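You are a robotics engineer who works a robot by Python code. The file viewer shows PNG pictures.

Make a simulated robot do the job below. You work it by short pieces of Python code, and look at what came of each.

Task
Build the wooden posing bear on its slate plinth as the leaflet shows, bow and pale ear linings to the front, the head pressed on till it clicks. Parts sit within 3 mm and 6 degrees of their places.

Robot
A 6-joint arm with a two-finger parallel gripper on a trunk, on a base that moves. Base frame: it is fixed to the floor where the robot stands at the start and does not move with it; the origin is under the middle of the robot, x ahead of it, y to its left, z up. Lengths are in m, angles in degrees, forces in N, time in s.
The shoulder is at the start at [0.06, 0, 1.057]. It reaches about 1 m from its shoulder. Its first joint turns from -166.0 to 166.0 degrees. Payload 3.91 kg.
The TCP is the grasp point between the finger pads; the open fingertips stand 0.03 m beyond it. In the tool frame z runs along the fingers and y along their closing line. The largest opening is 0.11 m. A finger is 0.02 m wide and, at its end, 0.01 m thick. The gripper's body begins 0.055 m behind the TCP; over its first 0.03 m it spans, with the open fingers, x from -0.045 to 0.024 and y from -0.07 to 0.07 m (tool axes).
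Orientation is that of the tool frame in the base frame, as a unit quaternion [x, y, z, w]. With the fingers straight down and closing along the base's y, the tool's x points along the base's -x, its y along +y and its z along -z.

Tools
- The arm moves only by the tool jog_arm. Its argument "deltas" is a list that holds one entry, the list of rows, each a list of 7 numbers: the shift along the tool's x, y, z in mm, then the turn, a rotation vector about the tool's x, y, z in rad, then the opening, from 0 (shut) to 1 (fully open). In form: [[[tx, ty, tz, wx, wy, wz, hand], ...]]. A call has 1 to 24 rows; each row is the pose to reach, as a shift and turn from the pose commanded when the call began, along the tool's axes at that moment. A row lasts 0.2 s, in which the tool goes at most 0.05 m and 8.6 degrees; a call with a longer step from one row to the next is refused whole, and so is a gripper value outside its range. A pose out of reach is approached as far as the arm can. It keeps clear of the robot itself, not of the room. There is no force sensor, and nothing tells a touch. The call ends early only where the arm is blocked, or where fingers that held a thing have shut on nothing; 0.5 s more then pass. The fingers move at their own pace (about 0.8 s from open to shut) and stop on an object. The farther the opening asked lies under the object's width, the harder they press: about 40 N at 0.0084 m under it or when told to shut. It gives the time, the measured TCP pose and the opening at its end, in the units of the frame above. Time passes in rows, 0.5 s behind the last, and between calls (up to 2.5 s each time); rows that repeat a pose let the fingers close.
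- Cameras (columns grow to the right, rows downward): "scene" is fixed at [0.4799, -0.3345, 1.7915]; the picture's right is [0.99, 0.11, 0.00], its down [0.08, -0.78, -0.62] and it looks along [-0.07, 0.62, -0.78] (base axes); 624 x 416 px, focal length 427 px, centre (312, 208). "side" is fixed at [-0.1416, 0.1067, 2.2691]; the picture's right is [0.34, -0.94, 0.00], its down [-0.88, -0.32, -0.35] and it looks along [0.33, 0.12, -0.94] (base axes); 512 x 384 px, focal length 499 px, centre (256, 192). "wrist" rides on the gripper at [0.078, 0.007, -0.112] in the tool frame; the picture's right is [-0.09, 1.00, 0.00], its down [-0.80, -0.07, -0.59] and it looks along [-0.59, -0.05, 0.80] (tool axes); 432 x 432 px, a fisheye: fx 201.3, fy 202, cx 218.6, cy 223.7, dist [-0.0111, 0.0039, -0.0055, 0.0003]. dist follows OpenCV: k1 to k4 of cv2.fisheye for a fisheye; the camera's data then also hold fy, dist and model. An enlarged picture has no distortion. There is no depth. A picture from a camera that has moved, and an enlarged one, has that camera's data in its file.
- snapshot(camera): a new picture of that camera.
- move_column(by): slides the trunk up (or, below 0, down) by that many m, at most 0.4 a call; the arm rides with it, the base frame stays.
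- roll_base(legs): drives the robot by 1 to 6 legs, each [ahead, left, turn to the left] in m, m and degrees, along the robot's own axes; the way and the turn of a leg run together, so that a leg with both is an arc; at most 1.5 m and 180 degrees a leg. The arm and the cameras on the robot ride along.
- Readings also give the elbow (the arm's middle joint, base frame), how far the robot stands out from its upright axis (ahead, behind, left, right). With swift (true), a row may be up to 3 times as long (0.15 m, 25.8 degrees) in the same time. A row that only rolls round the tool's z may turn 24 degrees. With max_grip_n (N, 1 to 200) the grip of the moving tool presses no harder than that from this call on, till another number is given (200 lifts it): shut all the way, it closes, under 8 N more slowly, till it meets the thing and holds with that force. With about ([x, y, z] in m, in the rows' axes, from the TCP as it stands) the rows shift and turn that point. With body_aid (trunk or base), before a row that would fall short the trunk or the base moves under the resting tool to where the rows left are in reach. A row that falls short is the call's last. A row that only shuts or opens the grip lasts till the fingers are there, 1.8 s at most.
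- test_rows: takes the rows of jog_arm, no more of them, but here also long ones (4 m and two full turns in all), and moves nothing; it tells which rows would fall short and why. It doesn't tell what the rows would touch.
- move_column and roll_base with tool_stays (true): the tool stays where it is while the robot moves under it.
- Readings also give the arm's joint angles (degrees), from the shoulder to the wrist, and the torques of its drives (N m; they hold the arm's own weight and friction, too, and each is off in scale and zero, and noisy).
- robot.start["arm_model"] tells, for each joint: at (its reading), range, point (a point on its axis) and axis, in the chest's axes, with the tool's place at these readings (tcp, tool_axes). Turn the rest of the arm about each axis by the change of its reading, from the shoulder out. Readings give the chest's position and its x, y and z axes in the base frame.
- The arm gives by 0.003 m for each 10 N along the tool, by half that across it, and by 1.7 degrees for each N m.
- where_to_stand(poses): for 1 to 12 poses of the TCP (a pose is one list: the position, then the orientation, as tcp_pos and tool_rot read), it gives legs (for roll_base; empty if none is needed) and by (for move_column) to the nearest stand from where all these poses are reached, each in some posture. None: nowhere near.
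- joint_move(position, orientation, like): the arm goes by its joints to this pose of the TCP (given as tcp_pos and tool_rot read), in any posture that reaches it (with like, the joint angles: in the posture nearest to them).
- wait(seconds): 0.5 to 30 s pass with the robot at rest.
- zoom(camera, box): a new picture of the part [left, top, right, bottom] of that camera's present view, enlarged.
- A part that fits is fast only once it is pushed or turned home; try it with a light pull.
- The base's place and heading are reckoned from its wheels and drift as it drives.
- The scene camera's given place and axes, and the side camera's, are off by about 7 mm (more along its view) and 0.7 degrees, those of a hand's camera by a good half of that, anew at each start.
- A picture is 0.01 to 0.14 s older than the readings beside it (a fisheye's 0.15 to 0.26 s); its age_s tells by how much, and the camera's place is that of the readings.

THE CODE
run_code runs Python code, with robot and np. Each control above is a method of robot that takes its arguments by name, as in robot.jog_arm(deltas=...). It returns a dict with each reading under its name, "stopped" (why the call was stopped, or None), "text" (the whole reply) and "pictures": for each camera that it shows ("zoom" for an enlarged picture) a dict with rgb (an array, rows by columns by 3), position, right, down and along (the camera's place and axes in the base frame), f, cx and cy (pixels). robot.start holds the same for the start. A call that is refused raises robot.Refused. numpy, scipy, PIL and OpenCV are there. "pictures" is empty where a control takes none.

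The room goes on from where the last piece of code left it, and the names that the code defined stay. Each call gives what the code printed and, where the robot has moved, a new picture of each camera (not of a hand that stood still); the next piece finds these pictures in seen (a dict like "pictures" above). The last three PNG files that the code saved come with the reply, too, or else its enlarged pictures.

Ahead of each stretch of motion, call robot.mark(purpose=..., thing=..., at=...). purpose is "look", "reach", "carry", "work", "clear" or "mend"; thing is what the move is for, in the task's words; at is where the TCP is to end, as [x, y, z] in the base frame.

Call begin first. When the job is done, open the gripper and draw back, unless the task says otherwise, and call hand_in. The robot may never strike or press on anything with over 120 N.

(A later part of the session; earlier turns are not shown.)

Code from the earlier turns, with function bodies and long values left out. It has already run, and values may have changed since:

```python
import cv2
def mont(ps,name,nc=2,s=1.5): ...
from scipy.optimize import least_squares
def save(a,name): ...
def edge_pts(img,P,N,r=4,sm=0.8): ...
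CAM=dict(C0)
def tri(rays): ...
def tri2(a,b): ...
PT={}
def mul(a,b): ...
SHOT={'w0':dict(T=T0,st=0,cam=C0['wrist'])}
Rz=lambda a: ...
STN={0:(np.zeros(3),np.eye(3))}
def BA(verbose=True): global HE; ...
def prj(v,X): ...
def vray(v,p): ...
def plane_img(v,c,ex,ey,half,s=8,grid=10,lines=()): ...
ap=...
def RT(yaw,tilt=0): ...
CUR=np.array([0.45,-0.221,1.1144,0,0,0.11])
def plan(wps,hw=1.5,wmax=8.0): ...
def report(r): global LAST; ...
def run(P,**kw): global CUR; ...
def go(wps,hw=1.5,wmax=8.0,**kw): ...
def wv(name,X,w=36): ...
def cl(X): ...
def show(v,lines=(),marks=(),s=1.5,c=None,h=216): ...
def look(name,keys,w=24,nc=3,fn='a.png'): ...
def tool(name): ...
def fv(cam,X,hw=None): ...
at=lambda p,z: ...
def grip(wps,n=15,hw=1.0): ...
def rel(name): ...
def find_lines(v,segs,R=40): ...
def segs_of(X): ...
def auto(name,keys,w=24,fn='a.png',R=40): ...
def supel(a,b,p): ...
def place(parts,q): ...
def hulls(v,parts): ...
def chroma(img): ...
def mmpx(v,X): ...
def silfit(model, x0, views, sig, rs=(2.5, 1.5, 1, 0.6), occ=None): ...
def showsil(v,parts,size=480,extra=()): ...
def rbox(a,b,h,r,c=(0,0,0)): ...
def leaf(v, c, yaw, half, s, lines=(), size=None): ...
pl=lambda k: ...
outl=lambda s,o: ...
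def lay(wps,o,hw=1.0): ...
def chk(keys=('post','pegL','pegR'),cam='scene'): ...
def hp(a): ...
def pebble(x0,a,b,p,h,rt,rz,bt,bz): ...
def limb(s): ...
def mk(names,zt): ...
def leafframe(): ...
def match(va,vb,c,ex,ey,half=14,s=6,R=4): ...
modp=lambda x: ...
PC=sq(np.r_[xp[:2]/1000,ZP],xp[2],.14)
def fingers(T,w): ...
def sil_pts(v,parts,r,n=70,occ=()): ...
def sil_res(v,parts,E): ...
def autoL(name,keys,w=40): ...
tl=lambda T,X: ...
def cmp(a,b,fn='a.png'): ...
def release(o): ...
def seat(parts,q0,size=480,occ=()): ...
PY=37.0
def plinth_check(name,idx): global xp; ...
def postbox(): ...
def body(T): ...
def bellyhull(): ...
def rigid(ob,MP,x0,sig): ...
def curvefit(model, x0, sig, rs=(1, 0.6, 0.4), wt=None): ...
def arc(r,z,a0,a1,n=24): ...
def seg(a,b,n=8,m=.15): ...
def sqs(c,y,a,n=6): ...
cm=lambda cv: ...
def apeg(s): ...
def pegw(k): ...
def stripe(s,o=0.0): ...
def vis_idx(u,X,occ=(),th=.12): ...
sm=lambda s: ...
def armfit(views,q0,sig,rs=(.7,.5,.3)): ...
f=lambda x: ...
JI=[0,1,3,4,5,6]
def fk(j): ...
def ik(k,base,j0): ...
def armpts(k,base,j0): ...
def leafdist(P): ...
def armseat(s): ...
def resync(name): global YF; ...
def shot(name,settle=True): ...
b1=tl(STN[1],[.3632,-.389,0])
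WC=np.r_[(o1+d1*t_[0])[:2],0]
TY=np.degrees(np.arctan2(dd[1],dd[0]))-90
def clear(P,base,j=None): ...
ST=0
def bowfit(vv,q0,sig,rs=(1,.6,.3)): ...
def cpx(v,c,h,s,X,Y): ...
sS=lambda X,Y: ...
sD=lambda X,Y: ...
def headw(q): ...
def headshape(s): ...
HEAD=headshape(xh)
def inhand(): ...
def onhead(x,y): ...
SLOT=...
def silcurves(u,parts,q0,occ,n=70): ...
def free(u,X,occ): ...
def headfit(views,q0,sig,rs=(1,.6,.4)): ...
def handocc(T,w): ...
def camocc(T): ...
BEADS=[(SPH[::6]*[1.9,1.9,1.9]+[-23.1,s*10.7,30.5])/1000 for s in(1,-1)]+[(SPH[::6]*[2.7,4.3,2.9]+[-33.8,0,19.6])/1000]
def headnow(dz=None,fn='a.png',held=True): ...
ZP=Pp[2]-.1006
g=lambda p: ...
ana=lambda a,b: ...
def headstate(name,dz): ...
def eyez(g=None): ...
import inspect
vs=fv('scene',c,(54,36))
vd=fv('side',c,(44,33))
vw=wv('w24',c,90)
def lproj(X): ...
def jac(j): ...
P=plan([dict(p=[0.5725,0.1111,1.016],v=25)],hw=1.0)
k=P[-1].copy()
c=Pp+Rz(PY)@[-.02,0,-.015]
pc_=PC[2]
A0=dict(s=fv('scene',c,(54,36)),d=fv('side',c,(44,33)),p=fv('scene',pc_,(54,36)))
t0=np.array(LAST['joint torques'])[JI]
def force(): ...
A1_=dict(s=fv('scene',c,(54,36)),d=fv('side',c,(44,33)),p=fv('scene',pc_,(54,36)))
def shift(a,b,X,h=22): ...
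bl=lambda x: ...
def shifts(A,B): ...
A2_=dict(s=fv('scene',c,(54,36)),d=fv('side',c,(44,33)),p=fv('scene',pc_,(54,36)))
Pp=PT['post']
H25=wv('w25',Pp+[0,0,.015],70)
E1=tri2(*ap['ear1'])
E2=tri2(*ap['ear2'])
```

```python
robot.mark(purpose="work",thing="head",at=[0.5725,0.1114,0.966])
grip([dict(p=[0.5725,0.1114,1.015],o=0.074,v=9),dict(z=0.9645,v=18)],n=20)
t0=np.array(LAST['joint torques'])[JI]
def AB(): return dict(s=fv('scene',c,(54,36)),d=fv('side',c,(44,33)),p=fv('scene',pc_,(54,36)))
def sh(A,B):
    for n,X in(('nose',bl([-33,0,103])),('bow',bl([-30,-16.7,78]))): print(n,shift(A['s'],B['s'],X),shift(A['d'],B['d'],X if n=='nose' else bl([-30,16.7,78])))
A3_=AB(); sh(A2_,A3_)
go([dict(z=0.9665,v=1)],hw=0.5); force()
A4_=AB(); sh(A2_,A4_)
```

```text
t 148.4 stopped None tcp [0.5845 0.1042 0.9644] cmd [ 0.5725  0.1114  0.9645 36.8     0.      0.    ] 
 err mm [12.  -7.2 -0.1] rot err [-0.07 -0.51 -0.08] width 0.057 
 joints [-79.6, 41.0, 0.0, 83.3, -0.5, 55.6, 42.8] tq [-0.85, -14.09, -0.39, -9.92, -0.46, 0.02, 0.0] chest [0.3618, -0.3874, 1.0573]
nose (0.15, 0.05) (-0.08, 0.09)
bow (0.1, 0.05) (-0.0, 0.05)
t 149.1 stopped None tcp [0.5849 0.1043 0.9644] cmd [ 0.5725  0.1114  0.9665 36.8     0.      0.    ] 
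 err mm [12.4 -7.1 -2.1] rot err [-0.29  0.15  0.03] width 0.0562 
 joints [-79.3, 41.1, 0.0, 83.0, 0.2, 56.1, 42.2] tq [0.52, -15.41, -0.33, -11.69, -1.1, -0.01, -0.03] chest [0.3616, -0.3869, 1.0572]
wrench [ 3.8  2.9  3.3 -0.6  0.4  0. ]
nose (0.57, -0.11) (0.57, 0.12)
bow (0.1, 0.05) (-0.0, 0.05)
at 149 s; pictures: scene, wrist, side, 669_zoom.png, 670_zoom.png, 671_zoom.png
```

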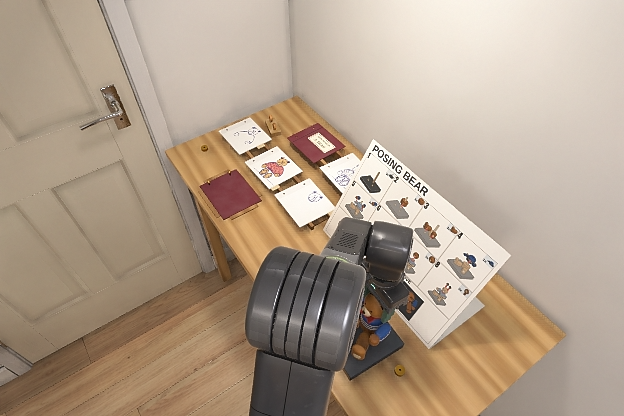

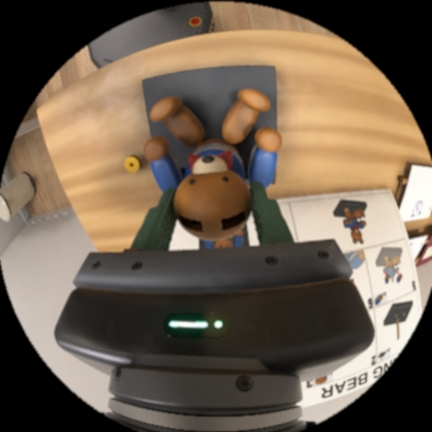

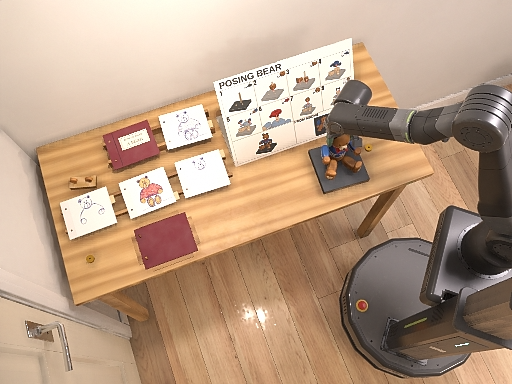

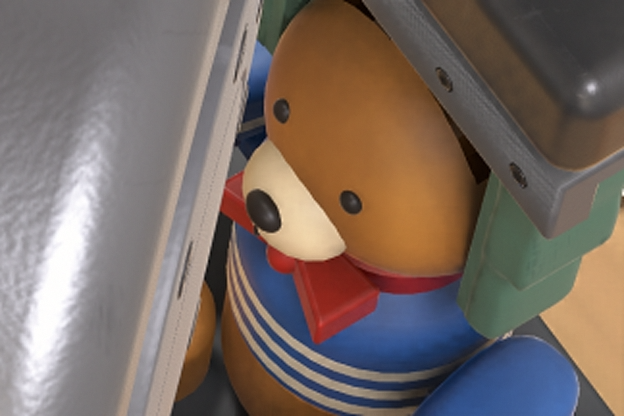

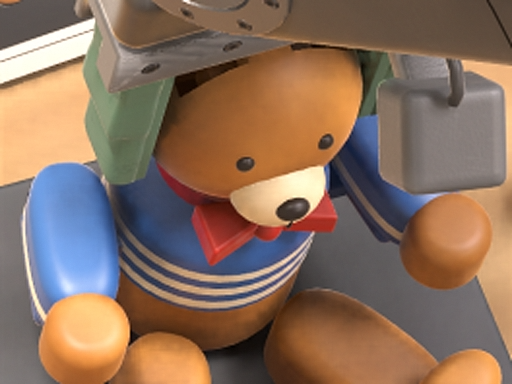

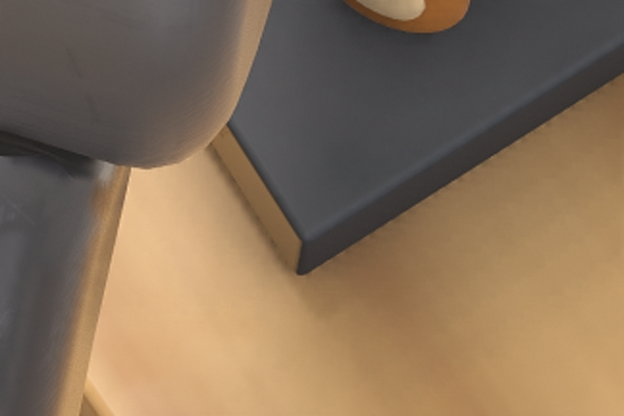

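```python
def hq(views,q=None):
    q=np.r_[Pp*1000+[0,0,-17.6],PY,0,0] if q is None else q
    for rs in((1,.6),(.4,.3)): q,sd,cvs=headfit(views,q,[2,2,2,2,2,2],rs)
    cen=place([np.array([[0,0,.0217]])],q)[0][0]; print('  centre rel',((cen-Pp)@Rz(PY)*1000+[0,0,19.1-21.7]).round(2),'ang',(q[3:]-[PY,0,0]).round(2),'sd',sd.round(2)); return q,cvs
def occs(A,T,w):
    for k in 'sd': A[k]['occ']=handocc(T,w)+camocc(T)
    return [A['s'],A['d']]
T24=tool('w24'); T25=tool('w25'); vw['occ']=fingers(T24,.074)+handocc(T24,.074); H25['occ']=fingers(T25,.032)
print('before crown press'); qA,_=hq([vw]+occs(dict(s=vs,d=vd),T24,.074))
print('after crown press'); qB,cvB=hq([H25]+occs(A2_,T25,.032))
shot('w26',False); SHOT['w26']['T']=(CUR[:3]+[.0003,-.0012,-.0022],SHOT['w26']['T'][1]); CAM['w26']=mul(SHOT['w26']['T'],HE)
auto('w26',['sp1'],fn=None); autoL('w26',['Lbear','L5','Lhead']); BA(False); T26=rel('w26'); Pp=PT['post']
H26=wv('w26',Pp+Rz(PY)@[-.004,0,.0105],104); H26['occ']=fingers(T26,.0562); A5_=AB(); sh(A2_,A5_)
print('under pull'); qC,cvC=hq([H26]+occs(A5_,T26,.0562))
mont([show(u,[X for w_,X in cvB if w_ is u],c=None if u is H25 else c) for u in(H25,A2_['s'],A2_['d'])]+[show(u,[X for w_,X in cvC if w_ is u],c=None if u is H26 else c) for u in(H26,A5_['s'],A5_['d'])],'a.png',nc=3,s=1)
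```

```text
before crown press
rms 0.91
rms 0.82
  centre rel [0.27 0.26 0.71] ang [0.41 0.25 2.34] sd [0.06 0.07 0.09 0.08 0.16 0.13]
after crown press
rms 0.99
rms 0.9
  centre rel [0.19 0.25 1.1 ] ang [ 0.15 -0.42  0.7 ] sd [0.04 0.05 0.06 0.06 0.08 0.07]
sp1 [-0.3769 -0.4061  0.    ] 0.0027527499647282175
Lbear 0.97 [-0.21  0.58  0.38]
L5 0.94 [-0.39  0.63  0.21]
Lhead 0.99 [-0.27  0.57  0.3 ]
w26 tool [0.5727 0.1107 0.9648] minus cmd [ 0.2225 -0.6738 -1.7048] rot [-0.2123  0.2626  0.1856]
nose (0.58, -0.11) (0.58, 0.12)
bow (0.1, 0.04) (-0.0, 0.05)
under pull
rms 0.97
rms 0.89
  centre rel [0.24 0.15 1.8 ] ang [0.34 0.26 0.56] sd [0.05 0.06 0.06 0.09 0.1  0.09]
at 149 s; pictures: a.png
```

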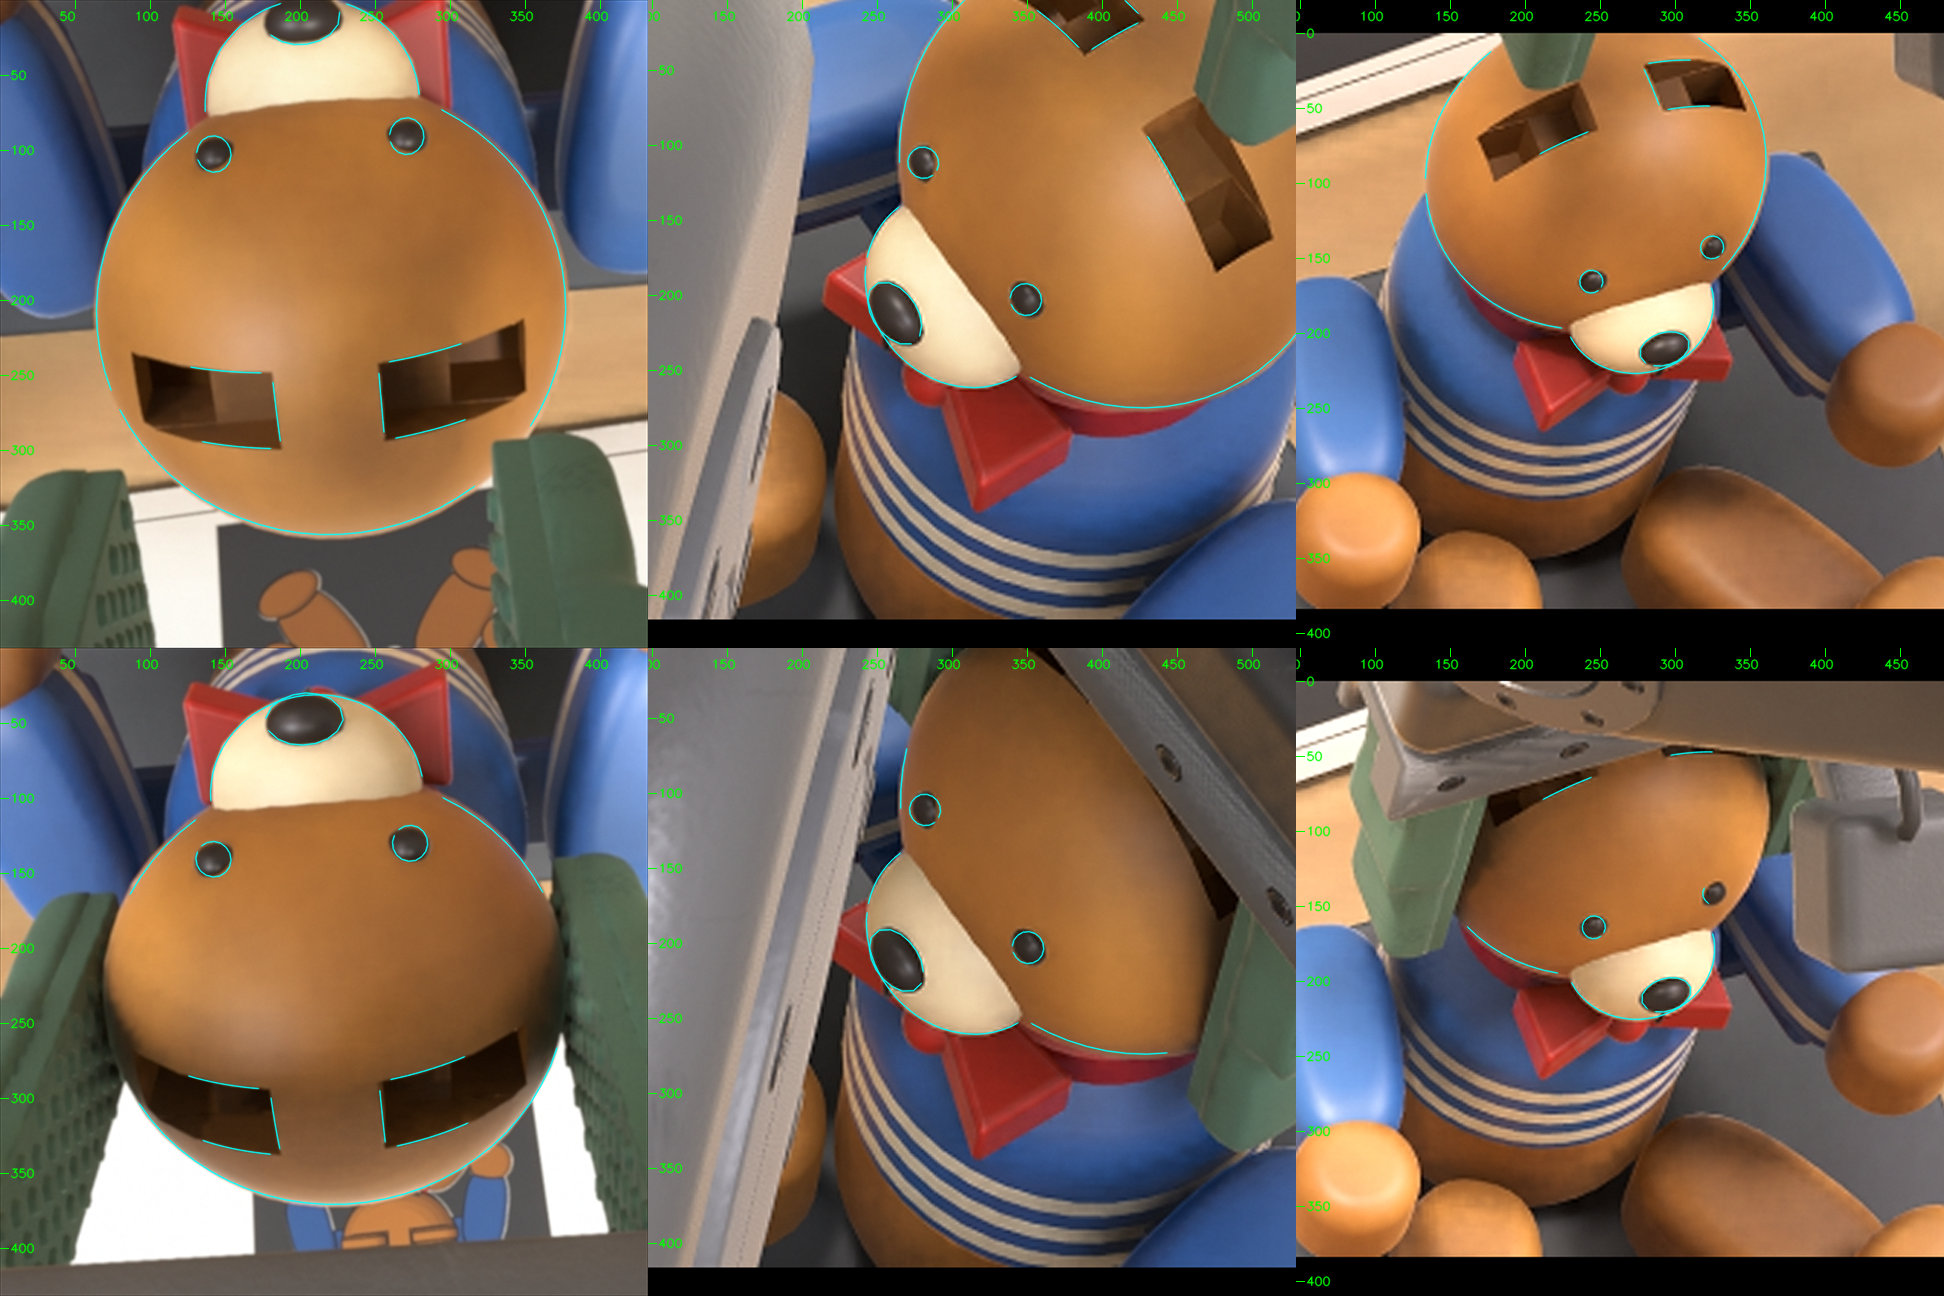

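```python
def dmotion(A,B,q=qB):
    rows=[];ds=[]
    for k in 'sd':
        u=A[k]; occ=list(A[k].get('occ',[]))+list(B[k].get('occ',[])); it=silcurves(u,HEAD,q,occ)
        for b in BEADS: it+=silcurves(u,[b],q,(),16)
        it+=[(u,X) for X in SLOT if free(u,place([X],q)[0],occ)]
        cen=place([np.array([[0,0,.0217]])],q)[0][0]
        for _,X in it:
            X=place([X],q)[0]; P=prj(u,X); Tn=np.gradient(P,axis=0); N=np.stack([Tn[:,1],-Tn[:,0]],1); N/=np.linalg.norm(N,axis=1)[:,None]
            Q,g,d=edge_pts(u['rgb'],P,N,2.5,1.0); Q2,g2,d2=edge_pts(B[k]['rgb'],Q,N,3,1.0)
            Jc=[((prj(u,X+e/1000)-P)*N).sum(1) for e in Rz(PY).T]+[((prj(u,X+np.cross(e,X-cen)*np.radians(1))-P)*N).sum(1) for e in Rz(PY).T]
            ok=(g>8)&(g2>8); rows.append(np.array(Jc).T[ok]); ds.append(d2[ok])
    Jm=np.vstack(rows); d=np.concatenate(ds); s=least_squares(lambda x:Jm@x-d,np.zeros(6),loss='cauchy',f_scale=.15)
    r=1.48*np.median(abs(s.fun)); print(len(d),'centre shift',s.x[:3].round(2),'rot',s.x[3:].round(2),'sd',(r*np.sqrt(np.diag(np.linalg.inv(Jm.T@Jm)))).round(2))
TA=(np.array([.5725,.1098,1.016]),RT(36.8,0)); occs(A0,TA,0); occs(A1_,(TA[0]-[0,0,.012],TA[1]),0); occs(A3_,T26,.057); occs(A4_,T26,.0562)
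for n,a,b in(('before->pressed',A0,A1_),('before->after',A0,A2_),('after->gripped',A2_,A3_),('after->pull',A2_,A4_),('after->pull',A2_,A5_),('before->pull',A0,A5_)): print(n,end=' '); dmotion(a,b)
```

```text
before->pressed 231 centre shift [-0.19  0.07 -0.22] rot [-0.27 -0.8   0.01] sd [0.01 0.01 0.02 0.04 0.04 0.02]
before->after 249 centre shift [-0.16  0.04 -0.06] rot [-0.21 -0.52  0.02] sd [0.01 0.01 0.02 0.05 0.04 0.02]
after->gripped 201 centre shift [-0.02 -0.    0.02] rot [ 0.2  -0.07 -0.08] sd [0.   0.01 0.01 0.02 0.02 0.01]
after->pull 203 centre shift [ 0.13 -0.05  0.08] rot [0.51 0.5  0.03] sd [0.01 0.02 0.03 0.06 0.04 0.04]
after->pull 203 centre shift [ 0.13 -0.05  0.09] rot [0.51 0.48 0.03] sd [0.01 0.02 0.03 0.06 0.04 0.04]
before->pull 194 centre shift [-0.02 -0.02  0.01] rot [ 0.18 -0.04 -0.01] sd [0.   0.   0.01 0.02 0.01 0.01]
at 149 s; pictures: none, as the robot has not moved
```

```python
robot.mark(purpose="clear",thing="head",at=[0.5725,0.1114,0.9645])
k=CUR.copy(); k[2]=0.9645; k2=k.copy(); k2[5]=0.070
run(np.array([k,k2]))
A6_=AB(); occs(A6_,T26,.07); sh(A2_,A6_)
for n,a,b in(('after->released',A2_,A6_),('pull->released',A5_,A6_)): print(n,end=' '); dmotion(a,b)
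mont([A6_['s']],'a.png',nc=1,s=1)
```

```text
t 149.8 stopped None tcp [0.5849 0.1043 0.9639] cmd [ 0.5725  0.1114  0.9645 36.8     0.      0.07  ] 
 err mm [12.4 -7.1 -0.6] rot err [-0.18 -0.18 -0.08] width 0.0701 
 joints [-79.5, 41.1, 0.0, 83.2, -0.4, 55.7, 42.8] tq [-0.97, -14.03, -0.27, -9.06, -0.68, 0.06, 0.04] chest [0.3618, -0.3871, 1.0573]
nose (0.28, -0.0) (0.12, 0.1)
bow (0.11, 0.06) (0.0, 0.05)
after->released 215 centre shift [ 0.02 -0.02  0.05] rot [ 0.16  0.09 -0.05] sd [0.01 0.01 0.02 0.03 0.02 0.02]
pull->released 204 centre shift [-0.12  0.03  0.02] rot [-0.21 -0.42 -0.03] sd [0.01 0.01 0.02 0.04 0.03 0.03]
at 150 s; pictures: scene, wrist, side, a.png
```

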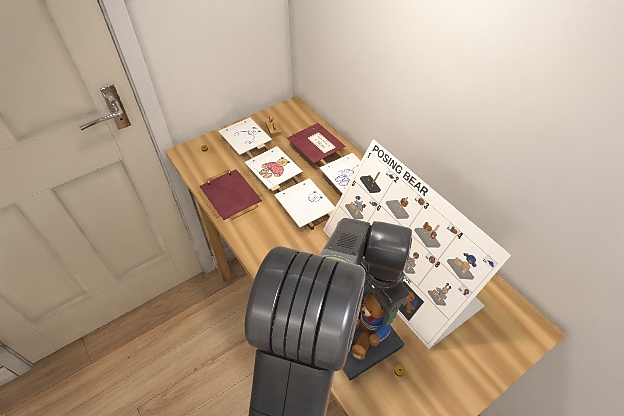

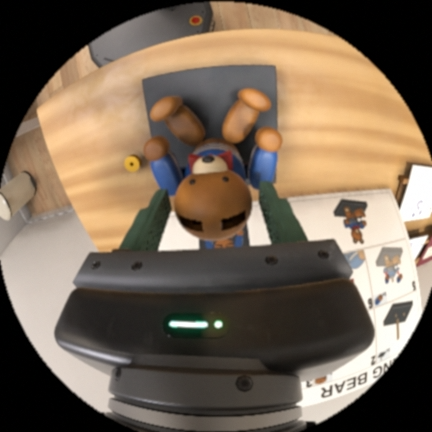

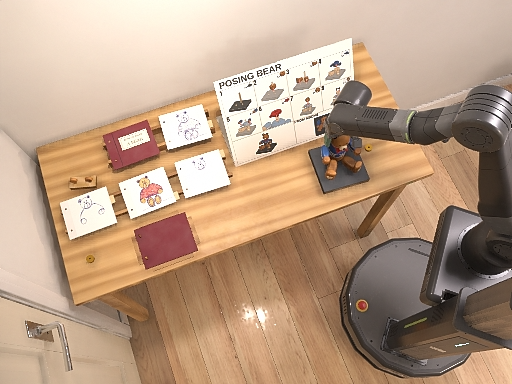

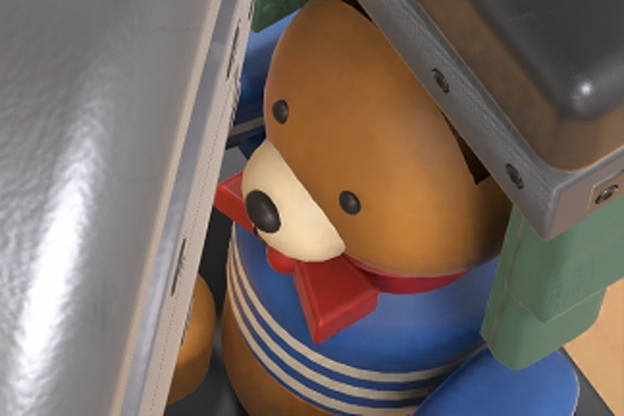

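```python
robot.mark(purpose="clear",thing="head",at=[0.5725,0.1114,1.035])
go([dict(z=1.035,v=25)],hw=1.0)
E1=E1[0] if isinstance(E1,tuple) else E1; E2=E2[0] if isinstance(E2,tuple) else E2
print(b1)
b2=np.array([-0.135,0.155,0.2])
j=np.array(LAST['joint angles'])
for k in ([*(CUR[:2]+b2[:2]-b1[:2]),1.035,36.8,0,0],[*E1[:2],.92,115,0,0],[*E1[:2],.876,115,0,0],[*E2[:2],.876,115,0,0],[*E2[:2],.92,115,0,0],[*bl([0,-17.8,0])[:2],1.007,-53,0,0],[*bl([0,17.8,0])[:2],1.007,-53,0,0],[*bl([0,17.8,0])[:2],1.04,-53,0,0]):
    clear([np.array(k)],b2,j)
mont([fv('scene',(E1+E2)/2,(54,36))],'a.png',nc=1,s=2); mont([fv('side',(E1+E2)/2,(44,33))],'b.png',nc=1,s=2)
print(LAST['text'])
```

```text
t 151.1 stopped None tcp [0.5841 0.1058 1.0347] cmd [ 0.5725  0.1114  1.035  36.8     0.      0.07  ] 
 err mm [11.6 -5.6 -0.3] rot err [-0.15 -0.29 -0.08] width 0.0701 
 joints [-79.5, 35.5, 0.0, 79.1, -0.4, 65.4, 42.6] tq [-1.35, -13.33, -0.43, -11.22, -0.68, 0.13, 0.01] chest [0.3618, -0.3873, 1.0573]
[ 0.3541 -0.3819  0.    ]
min clearance leaflet/back wall/left wall [399. 329.  84.] end joints [-79.  35.   0.  80.   0.  65.  42.]
min clearance leaflet/back wall/left wall [335. 109.  66.] end joints [-70.  66.   0.  40.   0.  73. -45.]
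min clearance leaflet/back wall/left wall [335. 109.  66.] end joints [-70.  70.   0.  41.   0.  69. -45.]
min clearance leaflet/back wall/left wall [379.  97.  22.] end joints [-72.  74.   0.  31.   0.  75. -43.]
min clearance leaflet/back wall/left wall [379.  97.  23.] end joints [-72.  71.   0.  30.   0.  79. -43.]
min clearance leaflet/back wall/left wall [121. 280. 676.] end joints [-0. 55.  0. 49.  0. 76. 53.]
min clearance leaflet/back wall/left wall [119. 280. 649.] end joints [-3. 51.  0. 55.  0. 73. 56.]
min clearance leaflet/back wall/left wall [136. 280. 647.] end joints [-3. 50.  0. 53.  0. 77. 56.]
clock: 151.1
tcp_pos: [0.5841, 0.1058, 1.0347]
tool_rot: [-0.315, 0.949, -0.002, 0.002]
width: 0.0701
joint angles: [-79.5, 35.5, 0.0, 79.1, -0.4, 65.4, 42.6]
joint torques: [-1.35, -13.33, -0.43, -11.22, -0.68, 0.13, 0.01]
elbow: [0.4606, -0.1851, 1.4359]
joints allow a turn about the tool's z of: [130.0, -210.0]
trunk travel left (down, up): [-0.472, 0.068]
robot x, y, heading: [0.364, -0.39, -0.1]
stands out: [0.28, 0.28, 0.556, 0.28]
chest position: [0.3618, -0.3873, 1.0573]
chest axes: [[1.0, -0.0044, 0.0001], [0.0044, 1.0, -0.0017], [-0.0001, 0.0017, 1.0]]
at 151 s; pictures: scene, wrist, side, a.png, b.png
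```

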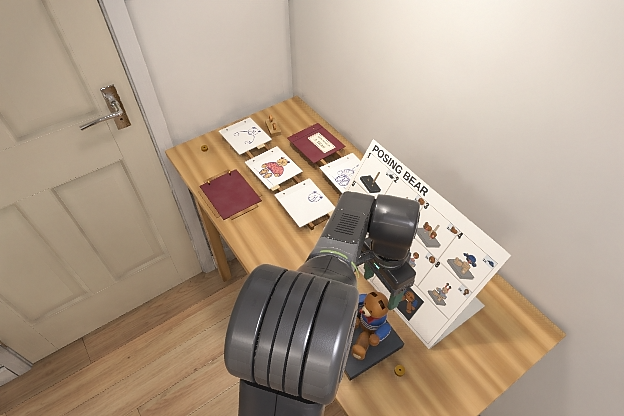

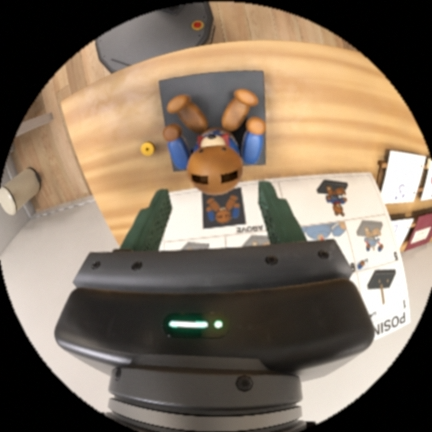

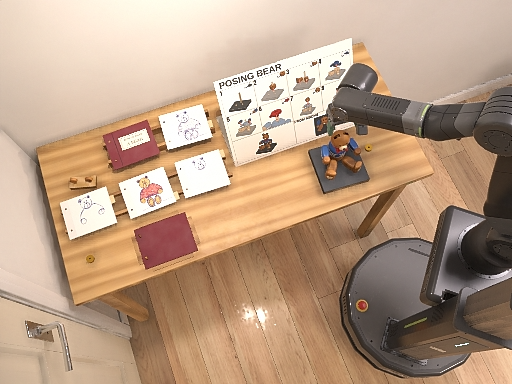

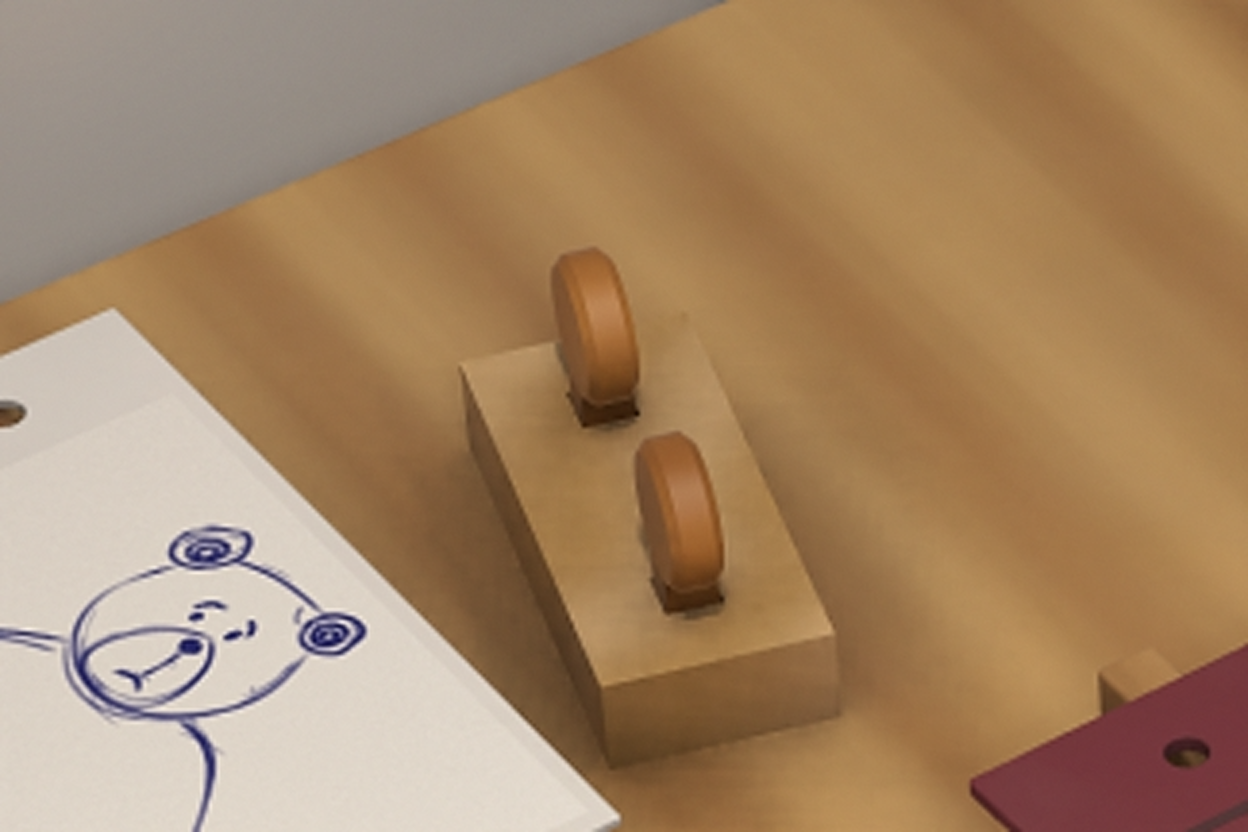

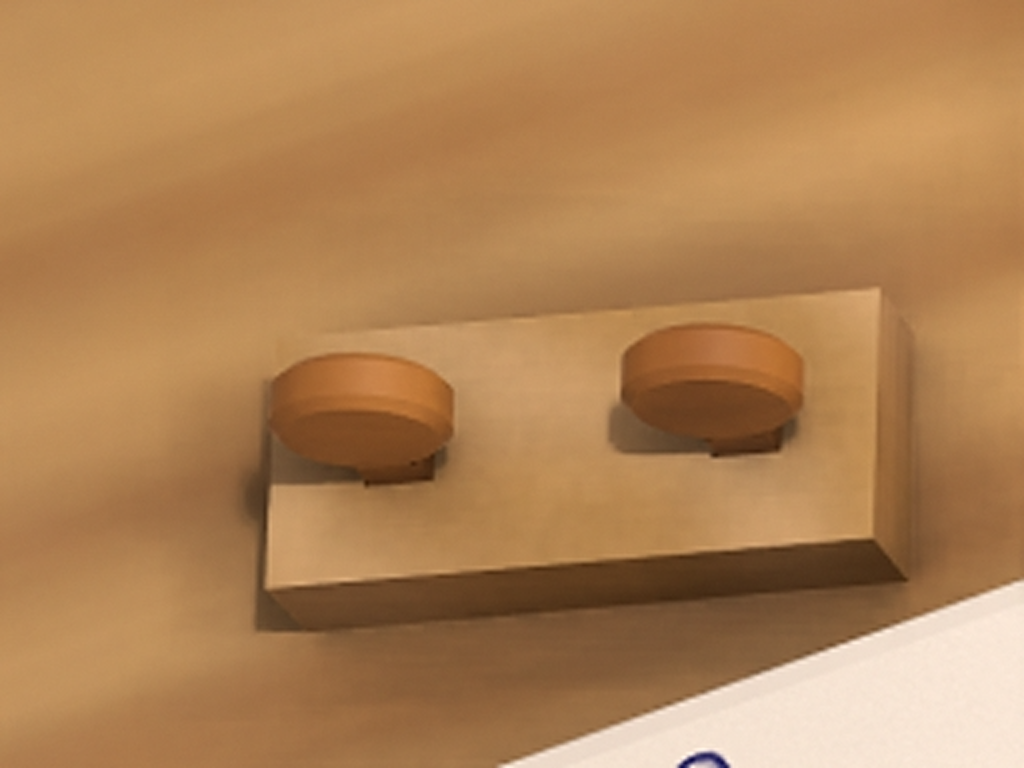

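```python
ES=fv('scene',(E1+E2)/2,(54,36)); ED=fv('side',(E1+E2)/2,(44,33))
def tr(a,b): return tri([vray(ES,np.array(a)/2),vray(ED,np.array(b)/2)])
for n,a,b in(('FL',(460,366),(266,590)),('FR',(604,684),(873,538)),('BR',(836,630),(880,287)),('FRb',(611,768),(908,580)),('h1',(668,614),(781,451)),('h2',(584,428),(434,480)),('h1l',(651,579),(712,458)),('h2l',(568,394),(365,487))): print(n,tr(a,b))
def disc(R=12,t=8,ch=1.3,n=96):
    a=np.linspace(0,2*np.pi,n,endpoint=False)
    return np.vstack([np.c_[np.full(n,x),r*np.cos(a),r*np.sin(a)] for x,r in((-t/2,R-ch),(-t/2+ch,R),(t/2-ch,R),(t/2,R-ch))])/1000
me=lambda x:{'e1':place([disc(*x[7:10])],[*x[:3],x[6]]),'e2':place([disc(*x[7:10])],[*x[3:6],x[6]])}
xe,sd=silfit(me,np.r_[E1*1000,E2*1000,205,12,8,1.3],[(n,u) for n in('e1','e2') for u in(ES,ED)],[3]*6+[5,2,2,.5],rs=(2,1,.6,.4))
print(xe,sd)
mont([show(ES,[cl(p[96:192]) for v_ in me(xe).values() for p in v_],c=(E1+E2)/2,s=2),show(ED,[cl(p[96:192]) for v_ in me(xe).values() for p in v_],c=(E1+E2)/2,s=2)],'a.png',nc=2,s=1)
print(np.degrees(np.arctan2(xe[4]-xe[1],xe[3]-xe[0])))
mont([wv('w25',PT['L8'],40) if False else fv('side',PT['L8']+[0,0,.01],(44,33)),],'b.png',nc=1,s=2)
mont([fv('scene',PT['L8']+[0,0,.01],(72,48)),],'c.png',nc=1,s=2)
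```

```text
FL (array([0.185 , 0.8431, 0.8338]), [np.float64(0.1129702554315363), np.float64(0.11297025543149962)])
FR (array([0.2193, 0.7709, 0.8349]), [np.float64(0.30821731543816533), np.float64(0.308217315438234)])
BR (array([0.2517, 0.786 , 0.8353]), [np.float64(0.10874632199929335), np.float64(0.10874632199961261)])
FRb (array([0.2193, 0.7709, 0.819 ]), [np.float64(0.015552884194040616), np.float64(0.015552884194114854)])
h1 (array([0.2262, 0.7879, 0.8346]), [np.float64(0.09347220653974574), np.float64(0.0934722065398101)])
h2 (array([0.2065, 0.8291, 0.8348]), [np.float64(0.008748579566488834), np.float64(0.008748579566605833)])
h1l (array([0.2222, 0.7963, 0.834 ]), [np.float64(0.030153405326206324), np.float64(0.03015340532630638)])
h2l (array([0.2026, 0.8375, 0.8342]), [np.float64(0.01503995875254144), np.float64(0.015039958752670885)])
rms 0.66
[228.096  793.7628 849.2897 208.4737 835.1572 849.2254 204.6076  11.2831   8.1977   1.4953] [0.0248 0.0624 0.0925 0.0251 0.0677 0.0957 0.2644 0.0327 0.0912 0.0768]
115.3624289698601
at 151 s; pictures: a.png, b.png, c.png
```

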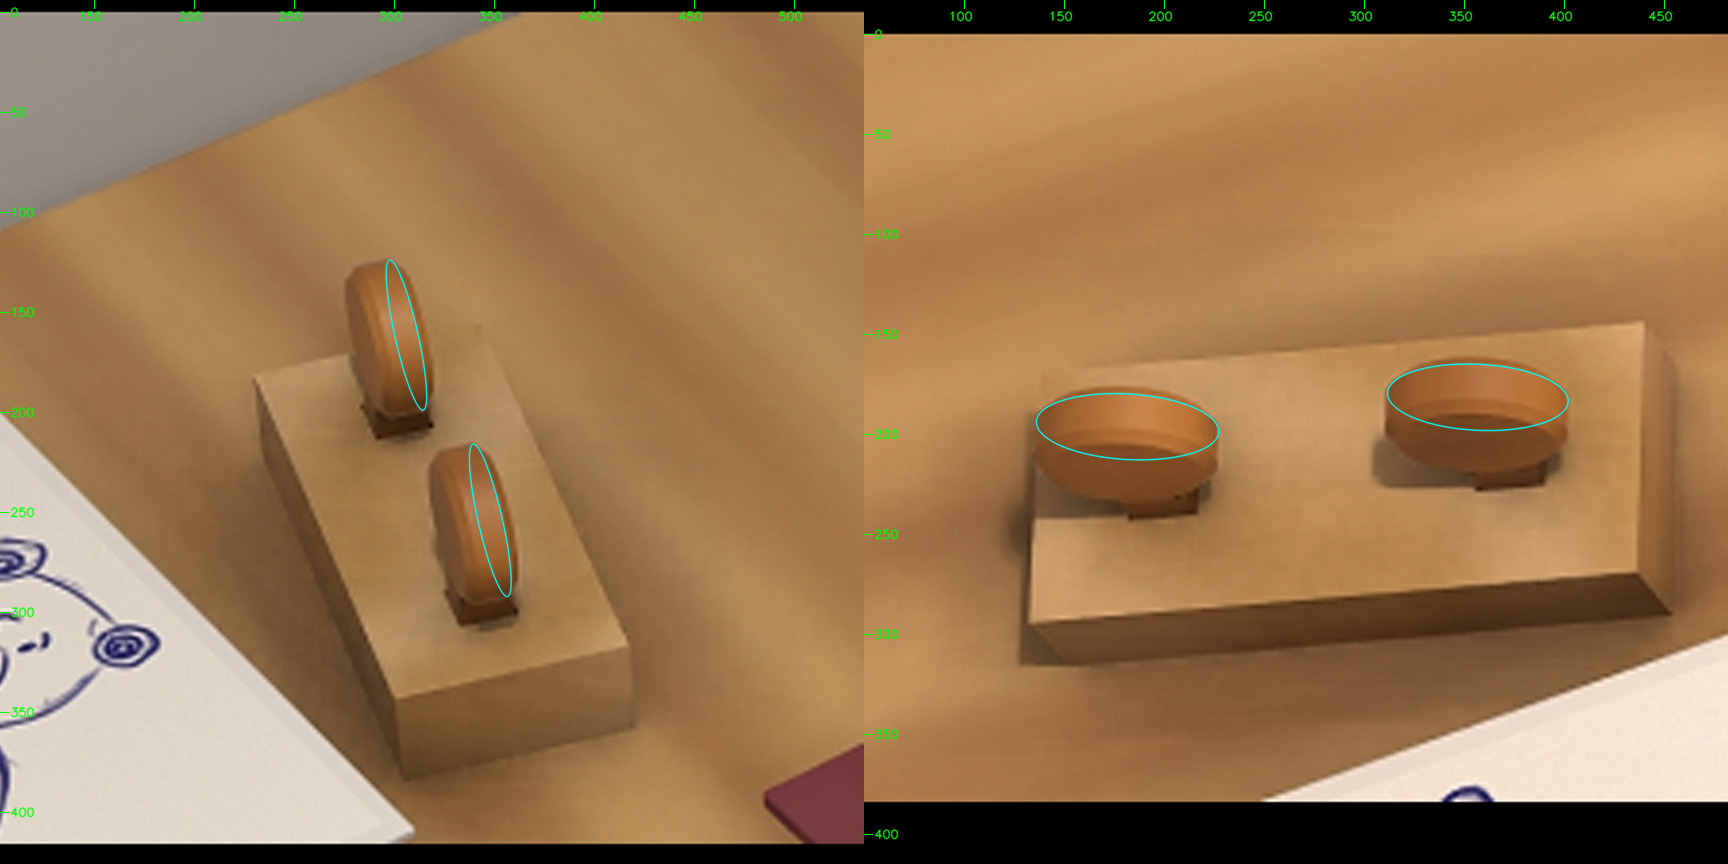

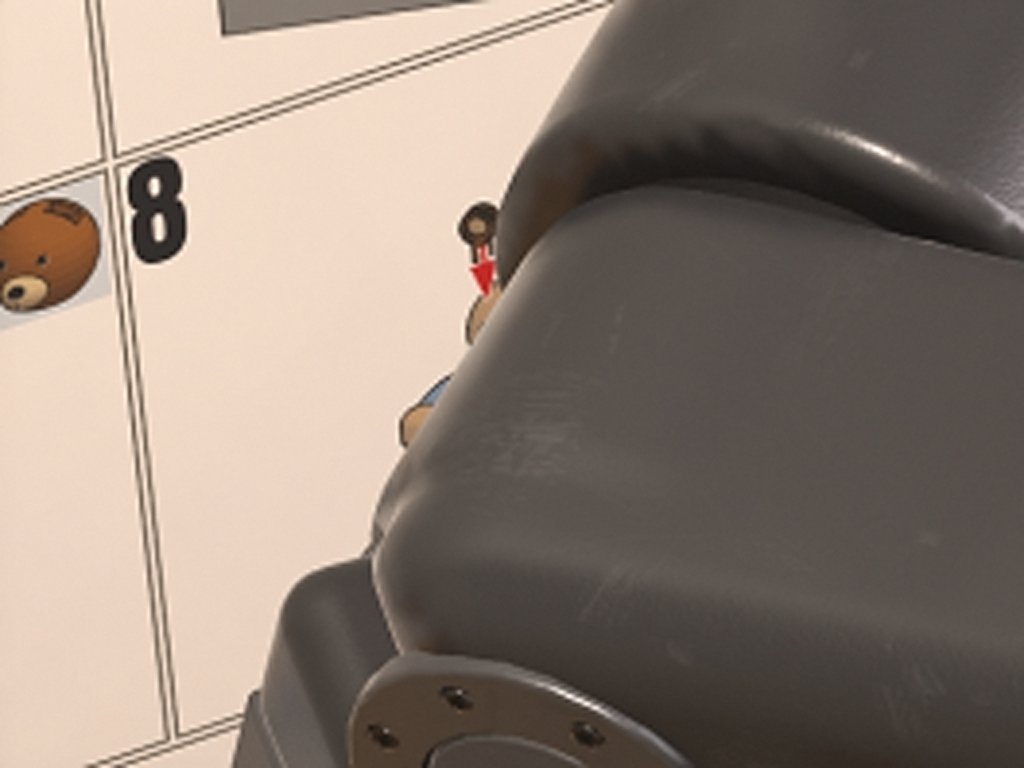

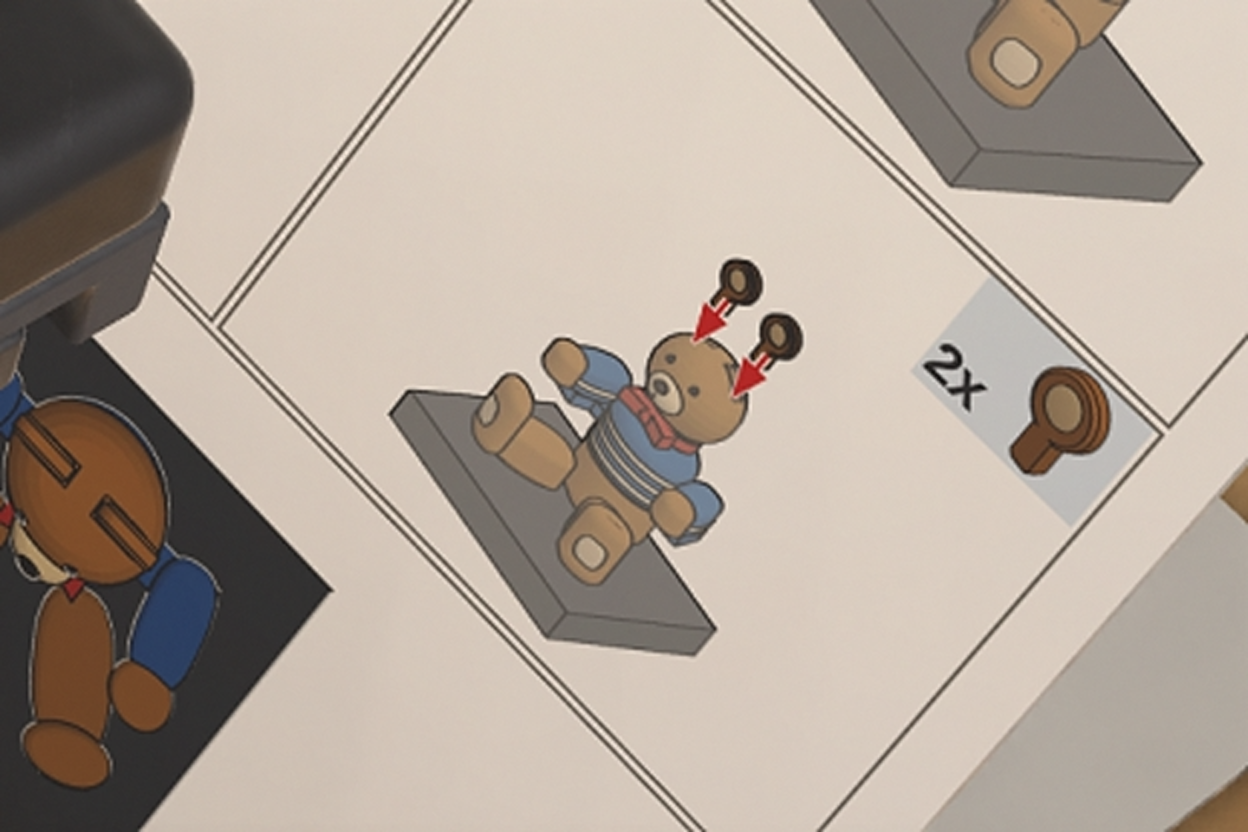

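```python
qc_l,ex_l,ey_l=leafframe(); nl_=np.cross(ex_l,ey_l); u=fv('scene',PT['L8']+[0,0,.01],(72,48)); o_1,d_1=vray(u,np.array([530,208])); X=o_1+d_1*((qc_l-o_1)@nl_)/(d_1@nl_)
u=fv('scene',X,(30,20)); save(plane_img(u,X,ex_l,ey_l,.018,24,5),'a.png') if 0 else None
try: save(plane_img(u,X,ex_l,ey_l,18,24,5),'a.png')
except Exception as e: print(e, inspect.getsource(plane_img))
HS=fv('scene',Pp+[0,0,.012],(54,36)); HD=fv('side',Pp+[0,0,.012],(44,33))
b2=np.array([-0.125,0.145,0.0])
print('table edge dist',[( (np.r_[b[:2],0]-tl((WC*[1,1,0],Rz(TY)),[0,0,0]))@Rz(TY))[:2] for b in (b1,b2,[0,0])])
robot.mark(purpose="reach",thing="first ear",at=[0.228,0.794,0.877])
r=robot.roll_base(legs=[[float(b2[0]-b1[0]),float(b2[1]-b1[1]),0.0]]); print(r['text']); LAST=r
```

```text
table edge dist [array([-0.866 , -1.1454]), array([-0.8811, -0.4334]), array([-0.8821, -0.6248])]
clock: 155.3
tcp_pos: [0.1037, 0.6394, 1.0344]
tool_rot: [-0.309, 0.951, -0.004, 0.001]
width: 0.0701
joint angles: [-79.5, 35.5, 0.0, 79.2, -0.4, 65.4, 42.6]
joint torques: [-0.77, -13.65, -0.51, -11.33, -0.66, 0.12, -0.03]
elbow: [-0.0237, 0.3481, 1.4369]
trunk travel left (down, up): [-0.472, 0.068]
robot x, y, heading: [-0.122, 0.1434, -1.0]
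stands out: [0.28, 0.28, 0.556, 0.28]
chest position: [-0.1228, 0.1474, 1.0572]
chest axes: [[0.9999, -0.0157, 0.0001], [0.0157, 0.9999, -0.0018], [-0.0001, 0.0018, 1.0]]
at 155 s; pictures: scene, wrist, side, a.png
```

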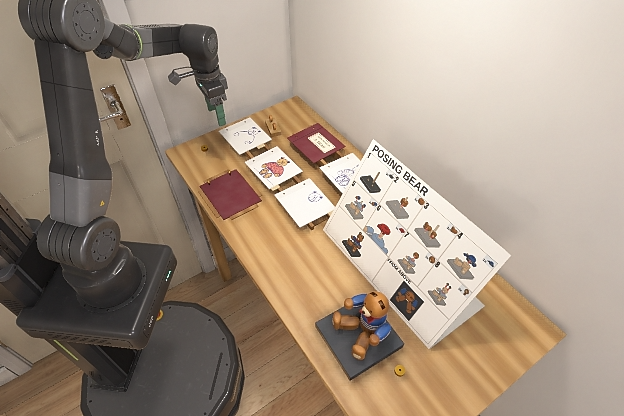

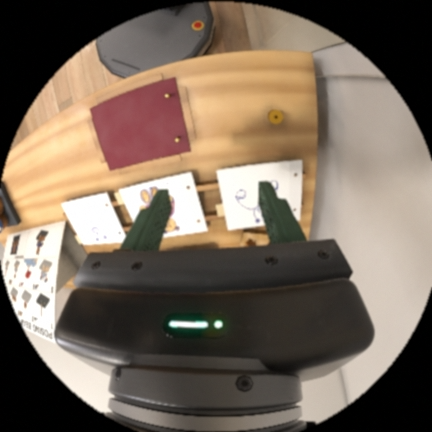

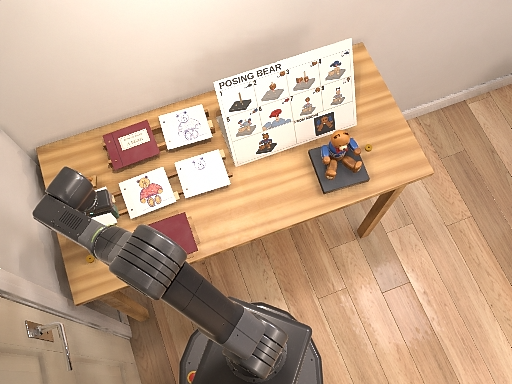

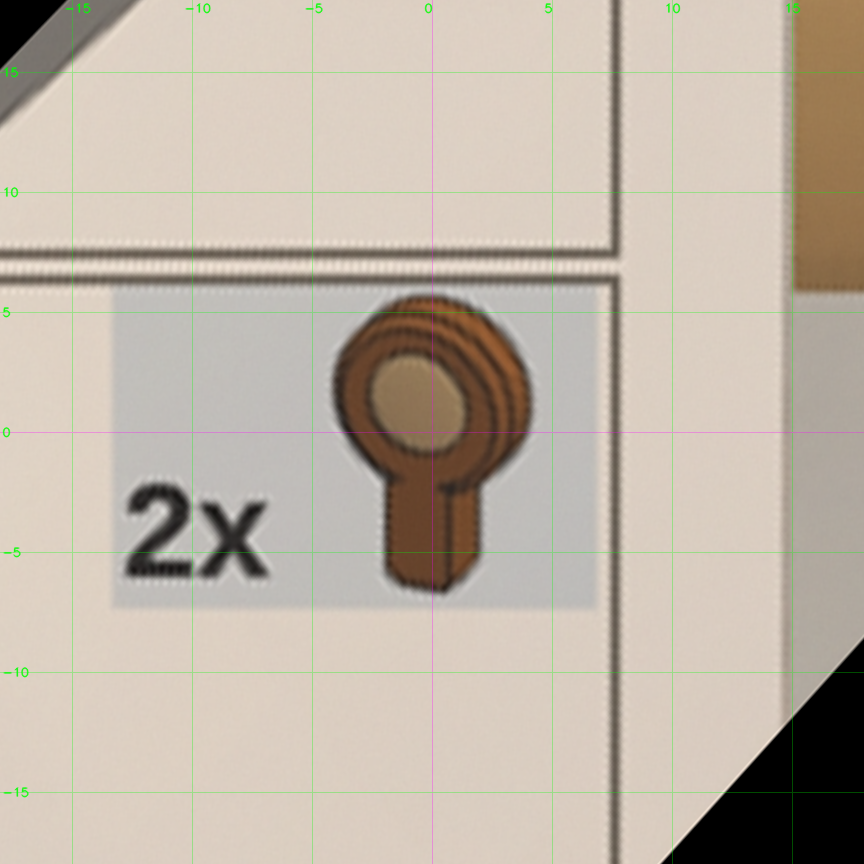

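```python
print(STN,ST)
CUR[:4]=[0.0925,0.645,1.0344,36.1]
ST=max(STN)+1; STN[ST]=STN[0]; YF=np.eye(3)
shot('w27',False)
Z27=look('w27',['sp2','A1','A2','B1','B2','C1'],w=40)
```

```text
{0: (array([0., 0., 0.]), array([[1., 0., 0.],
       [0., 1., 0.],
       [0., 0., 1.]])), 1: (array([-0.011 ,  0.0055,  0.    ]), array([[ 1.   , -0.005,  0.   ],
       [ 0.005,  1.   ,  0.   ],
       [ 0.   ,  0.   ,  1.   ]])), 2: (array([0., 0., 0.]), array([[1., 0., 0.],
       [0., 1., 0.],
       [0., 0., 1.]]))} 0
at 155 s; pictures: a.png
```

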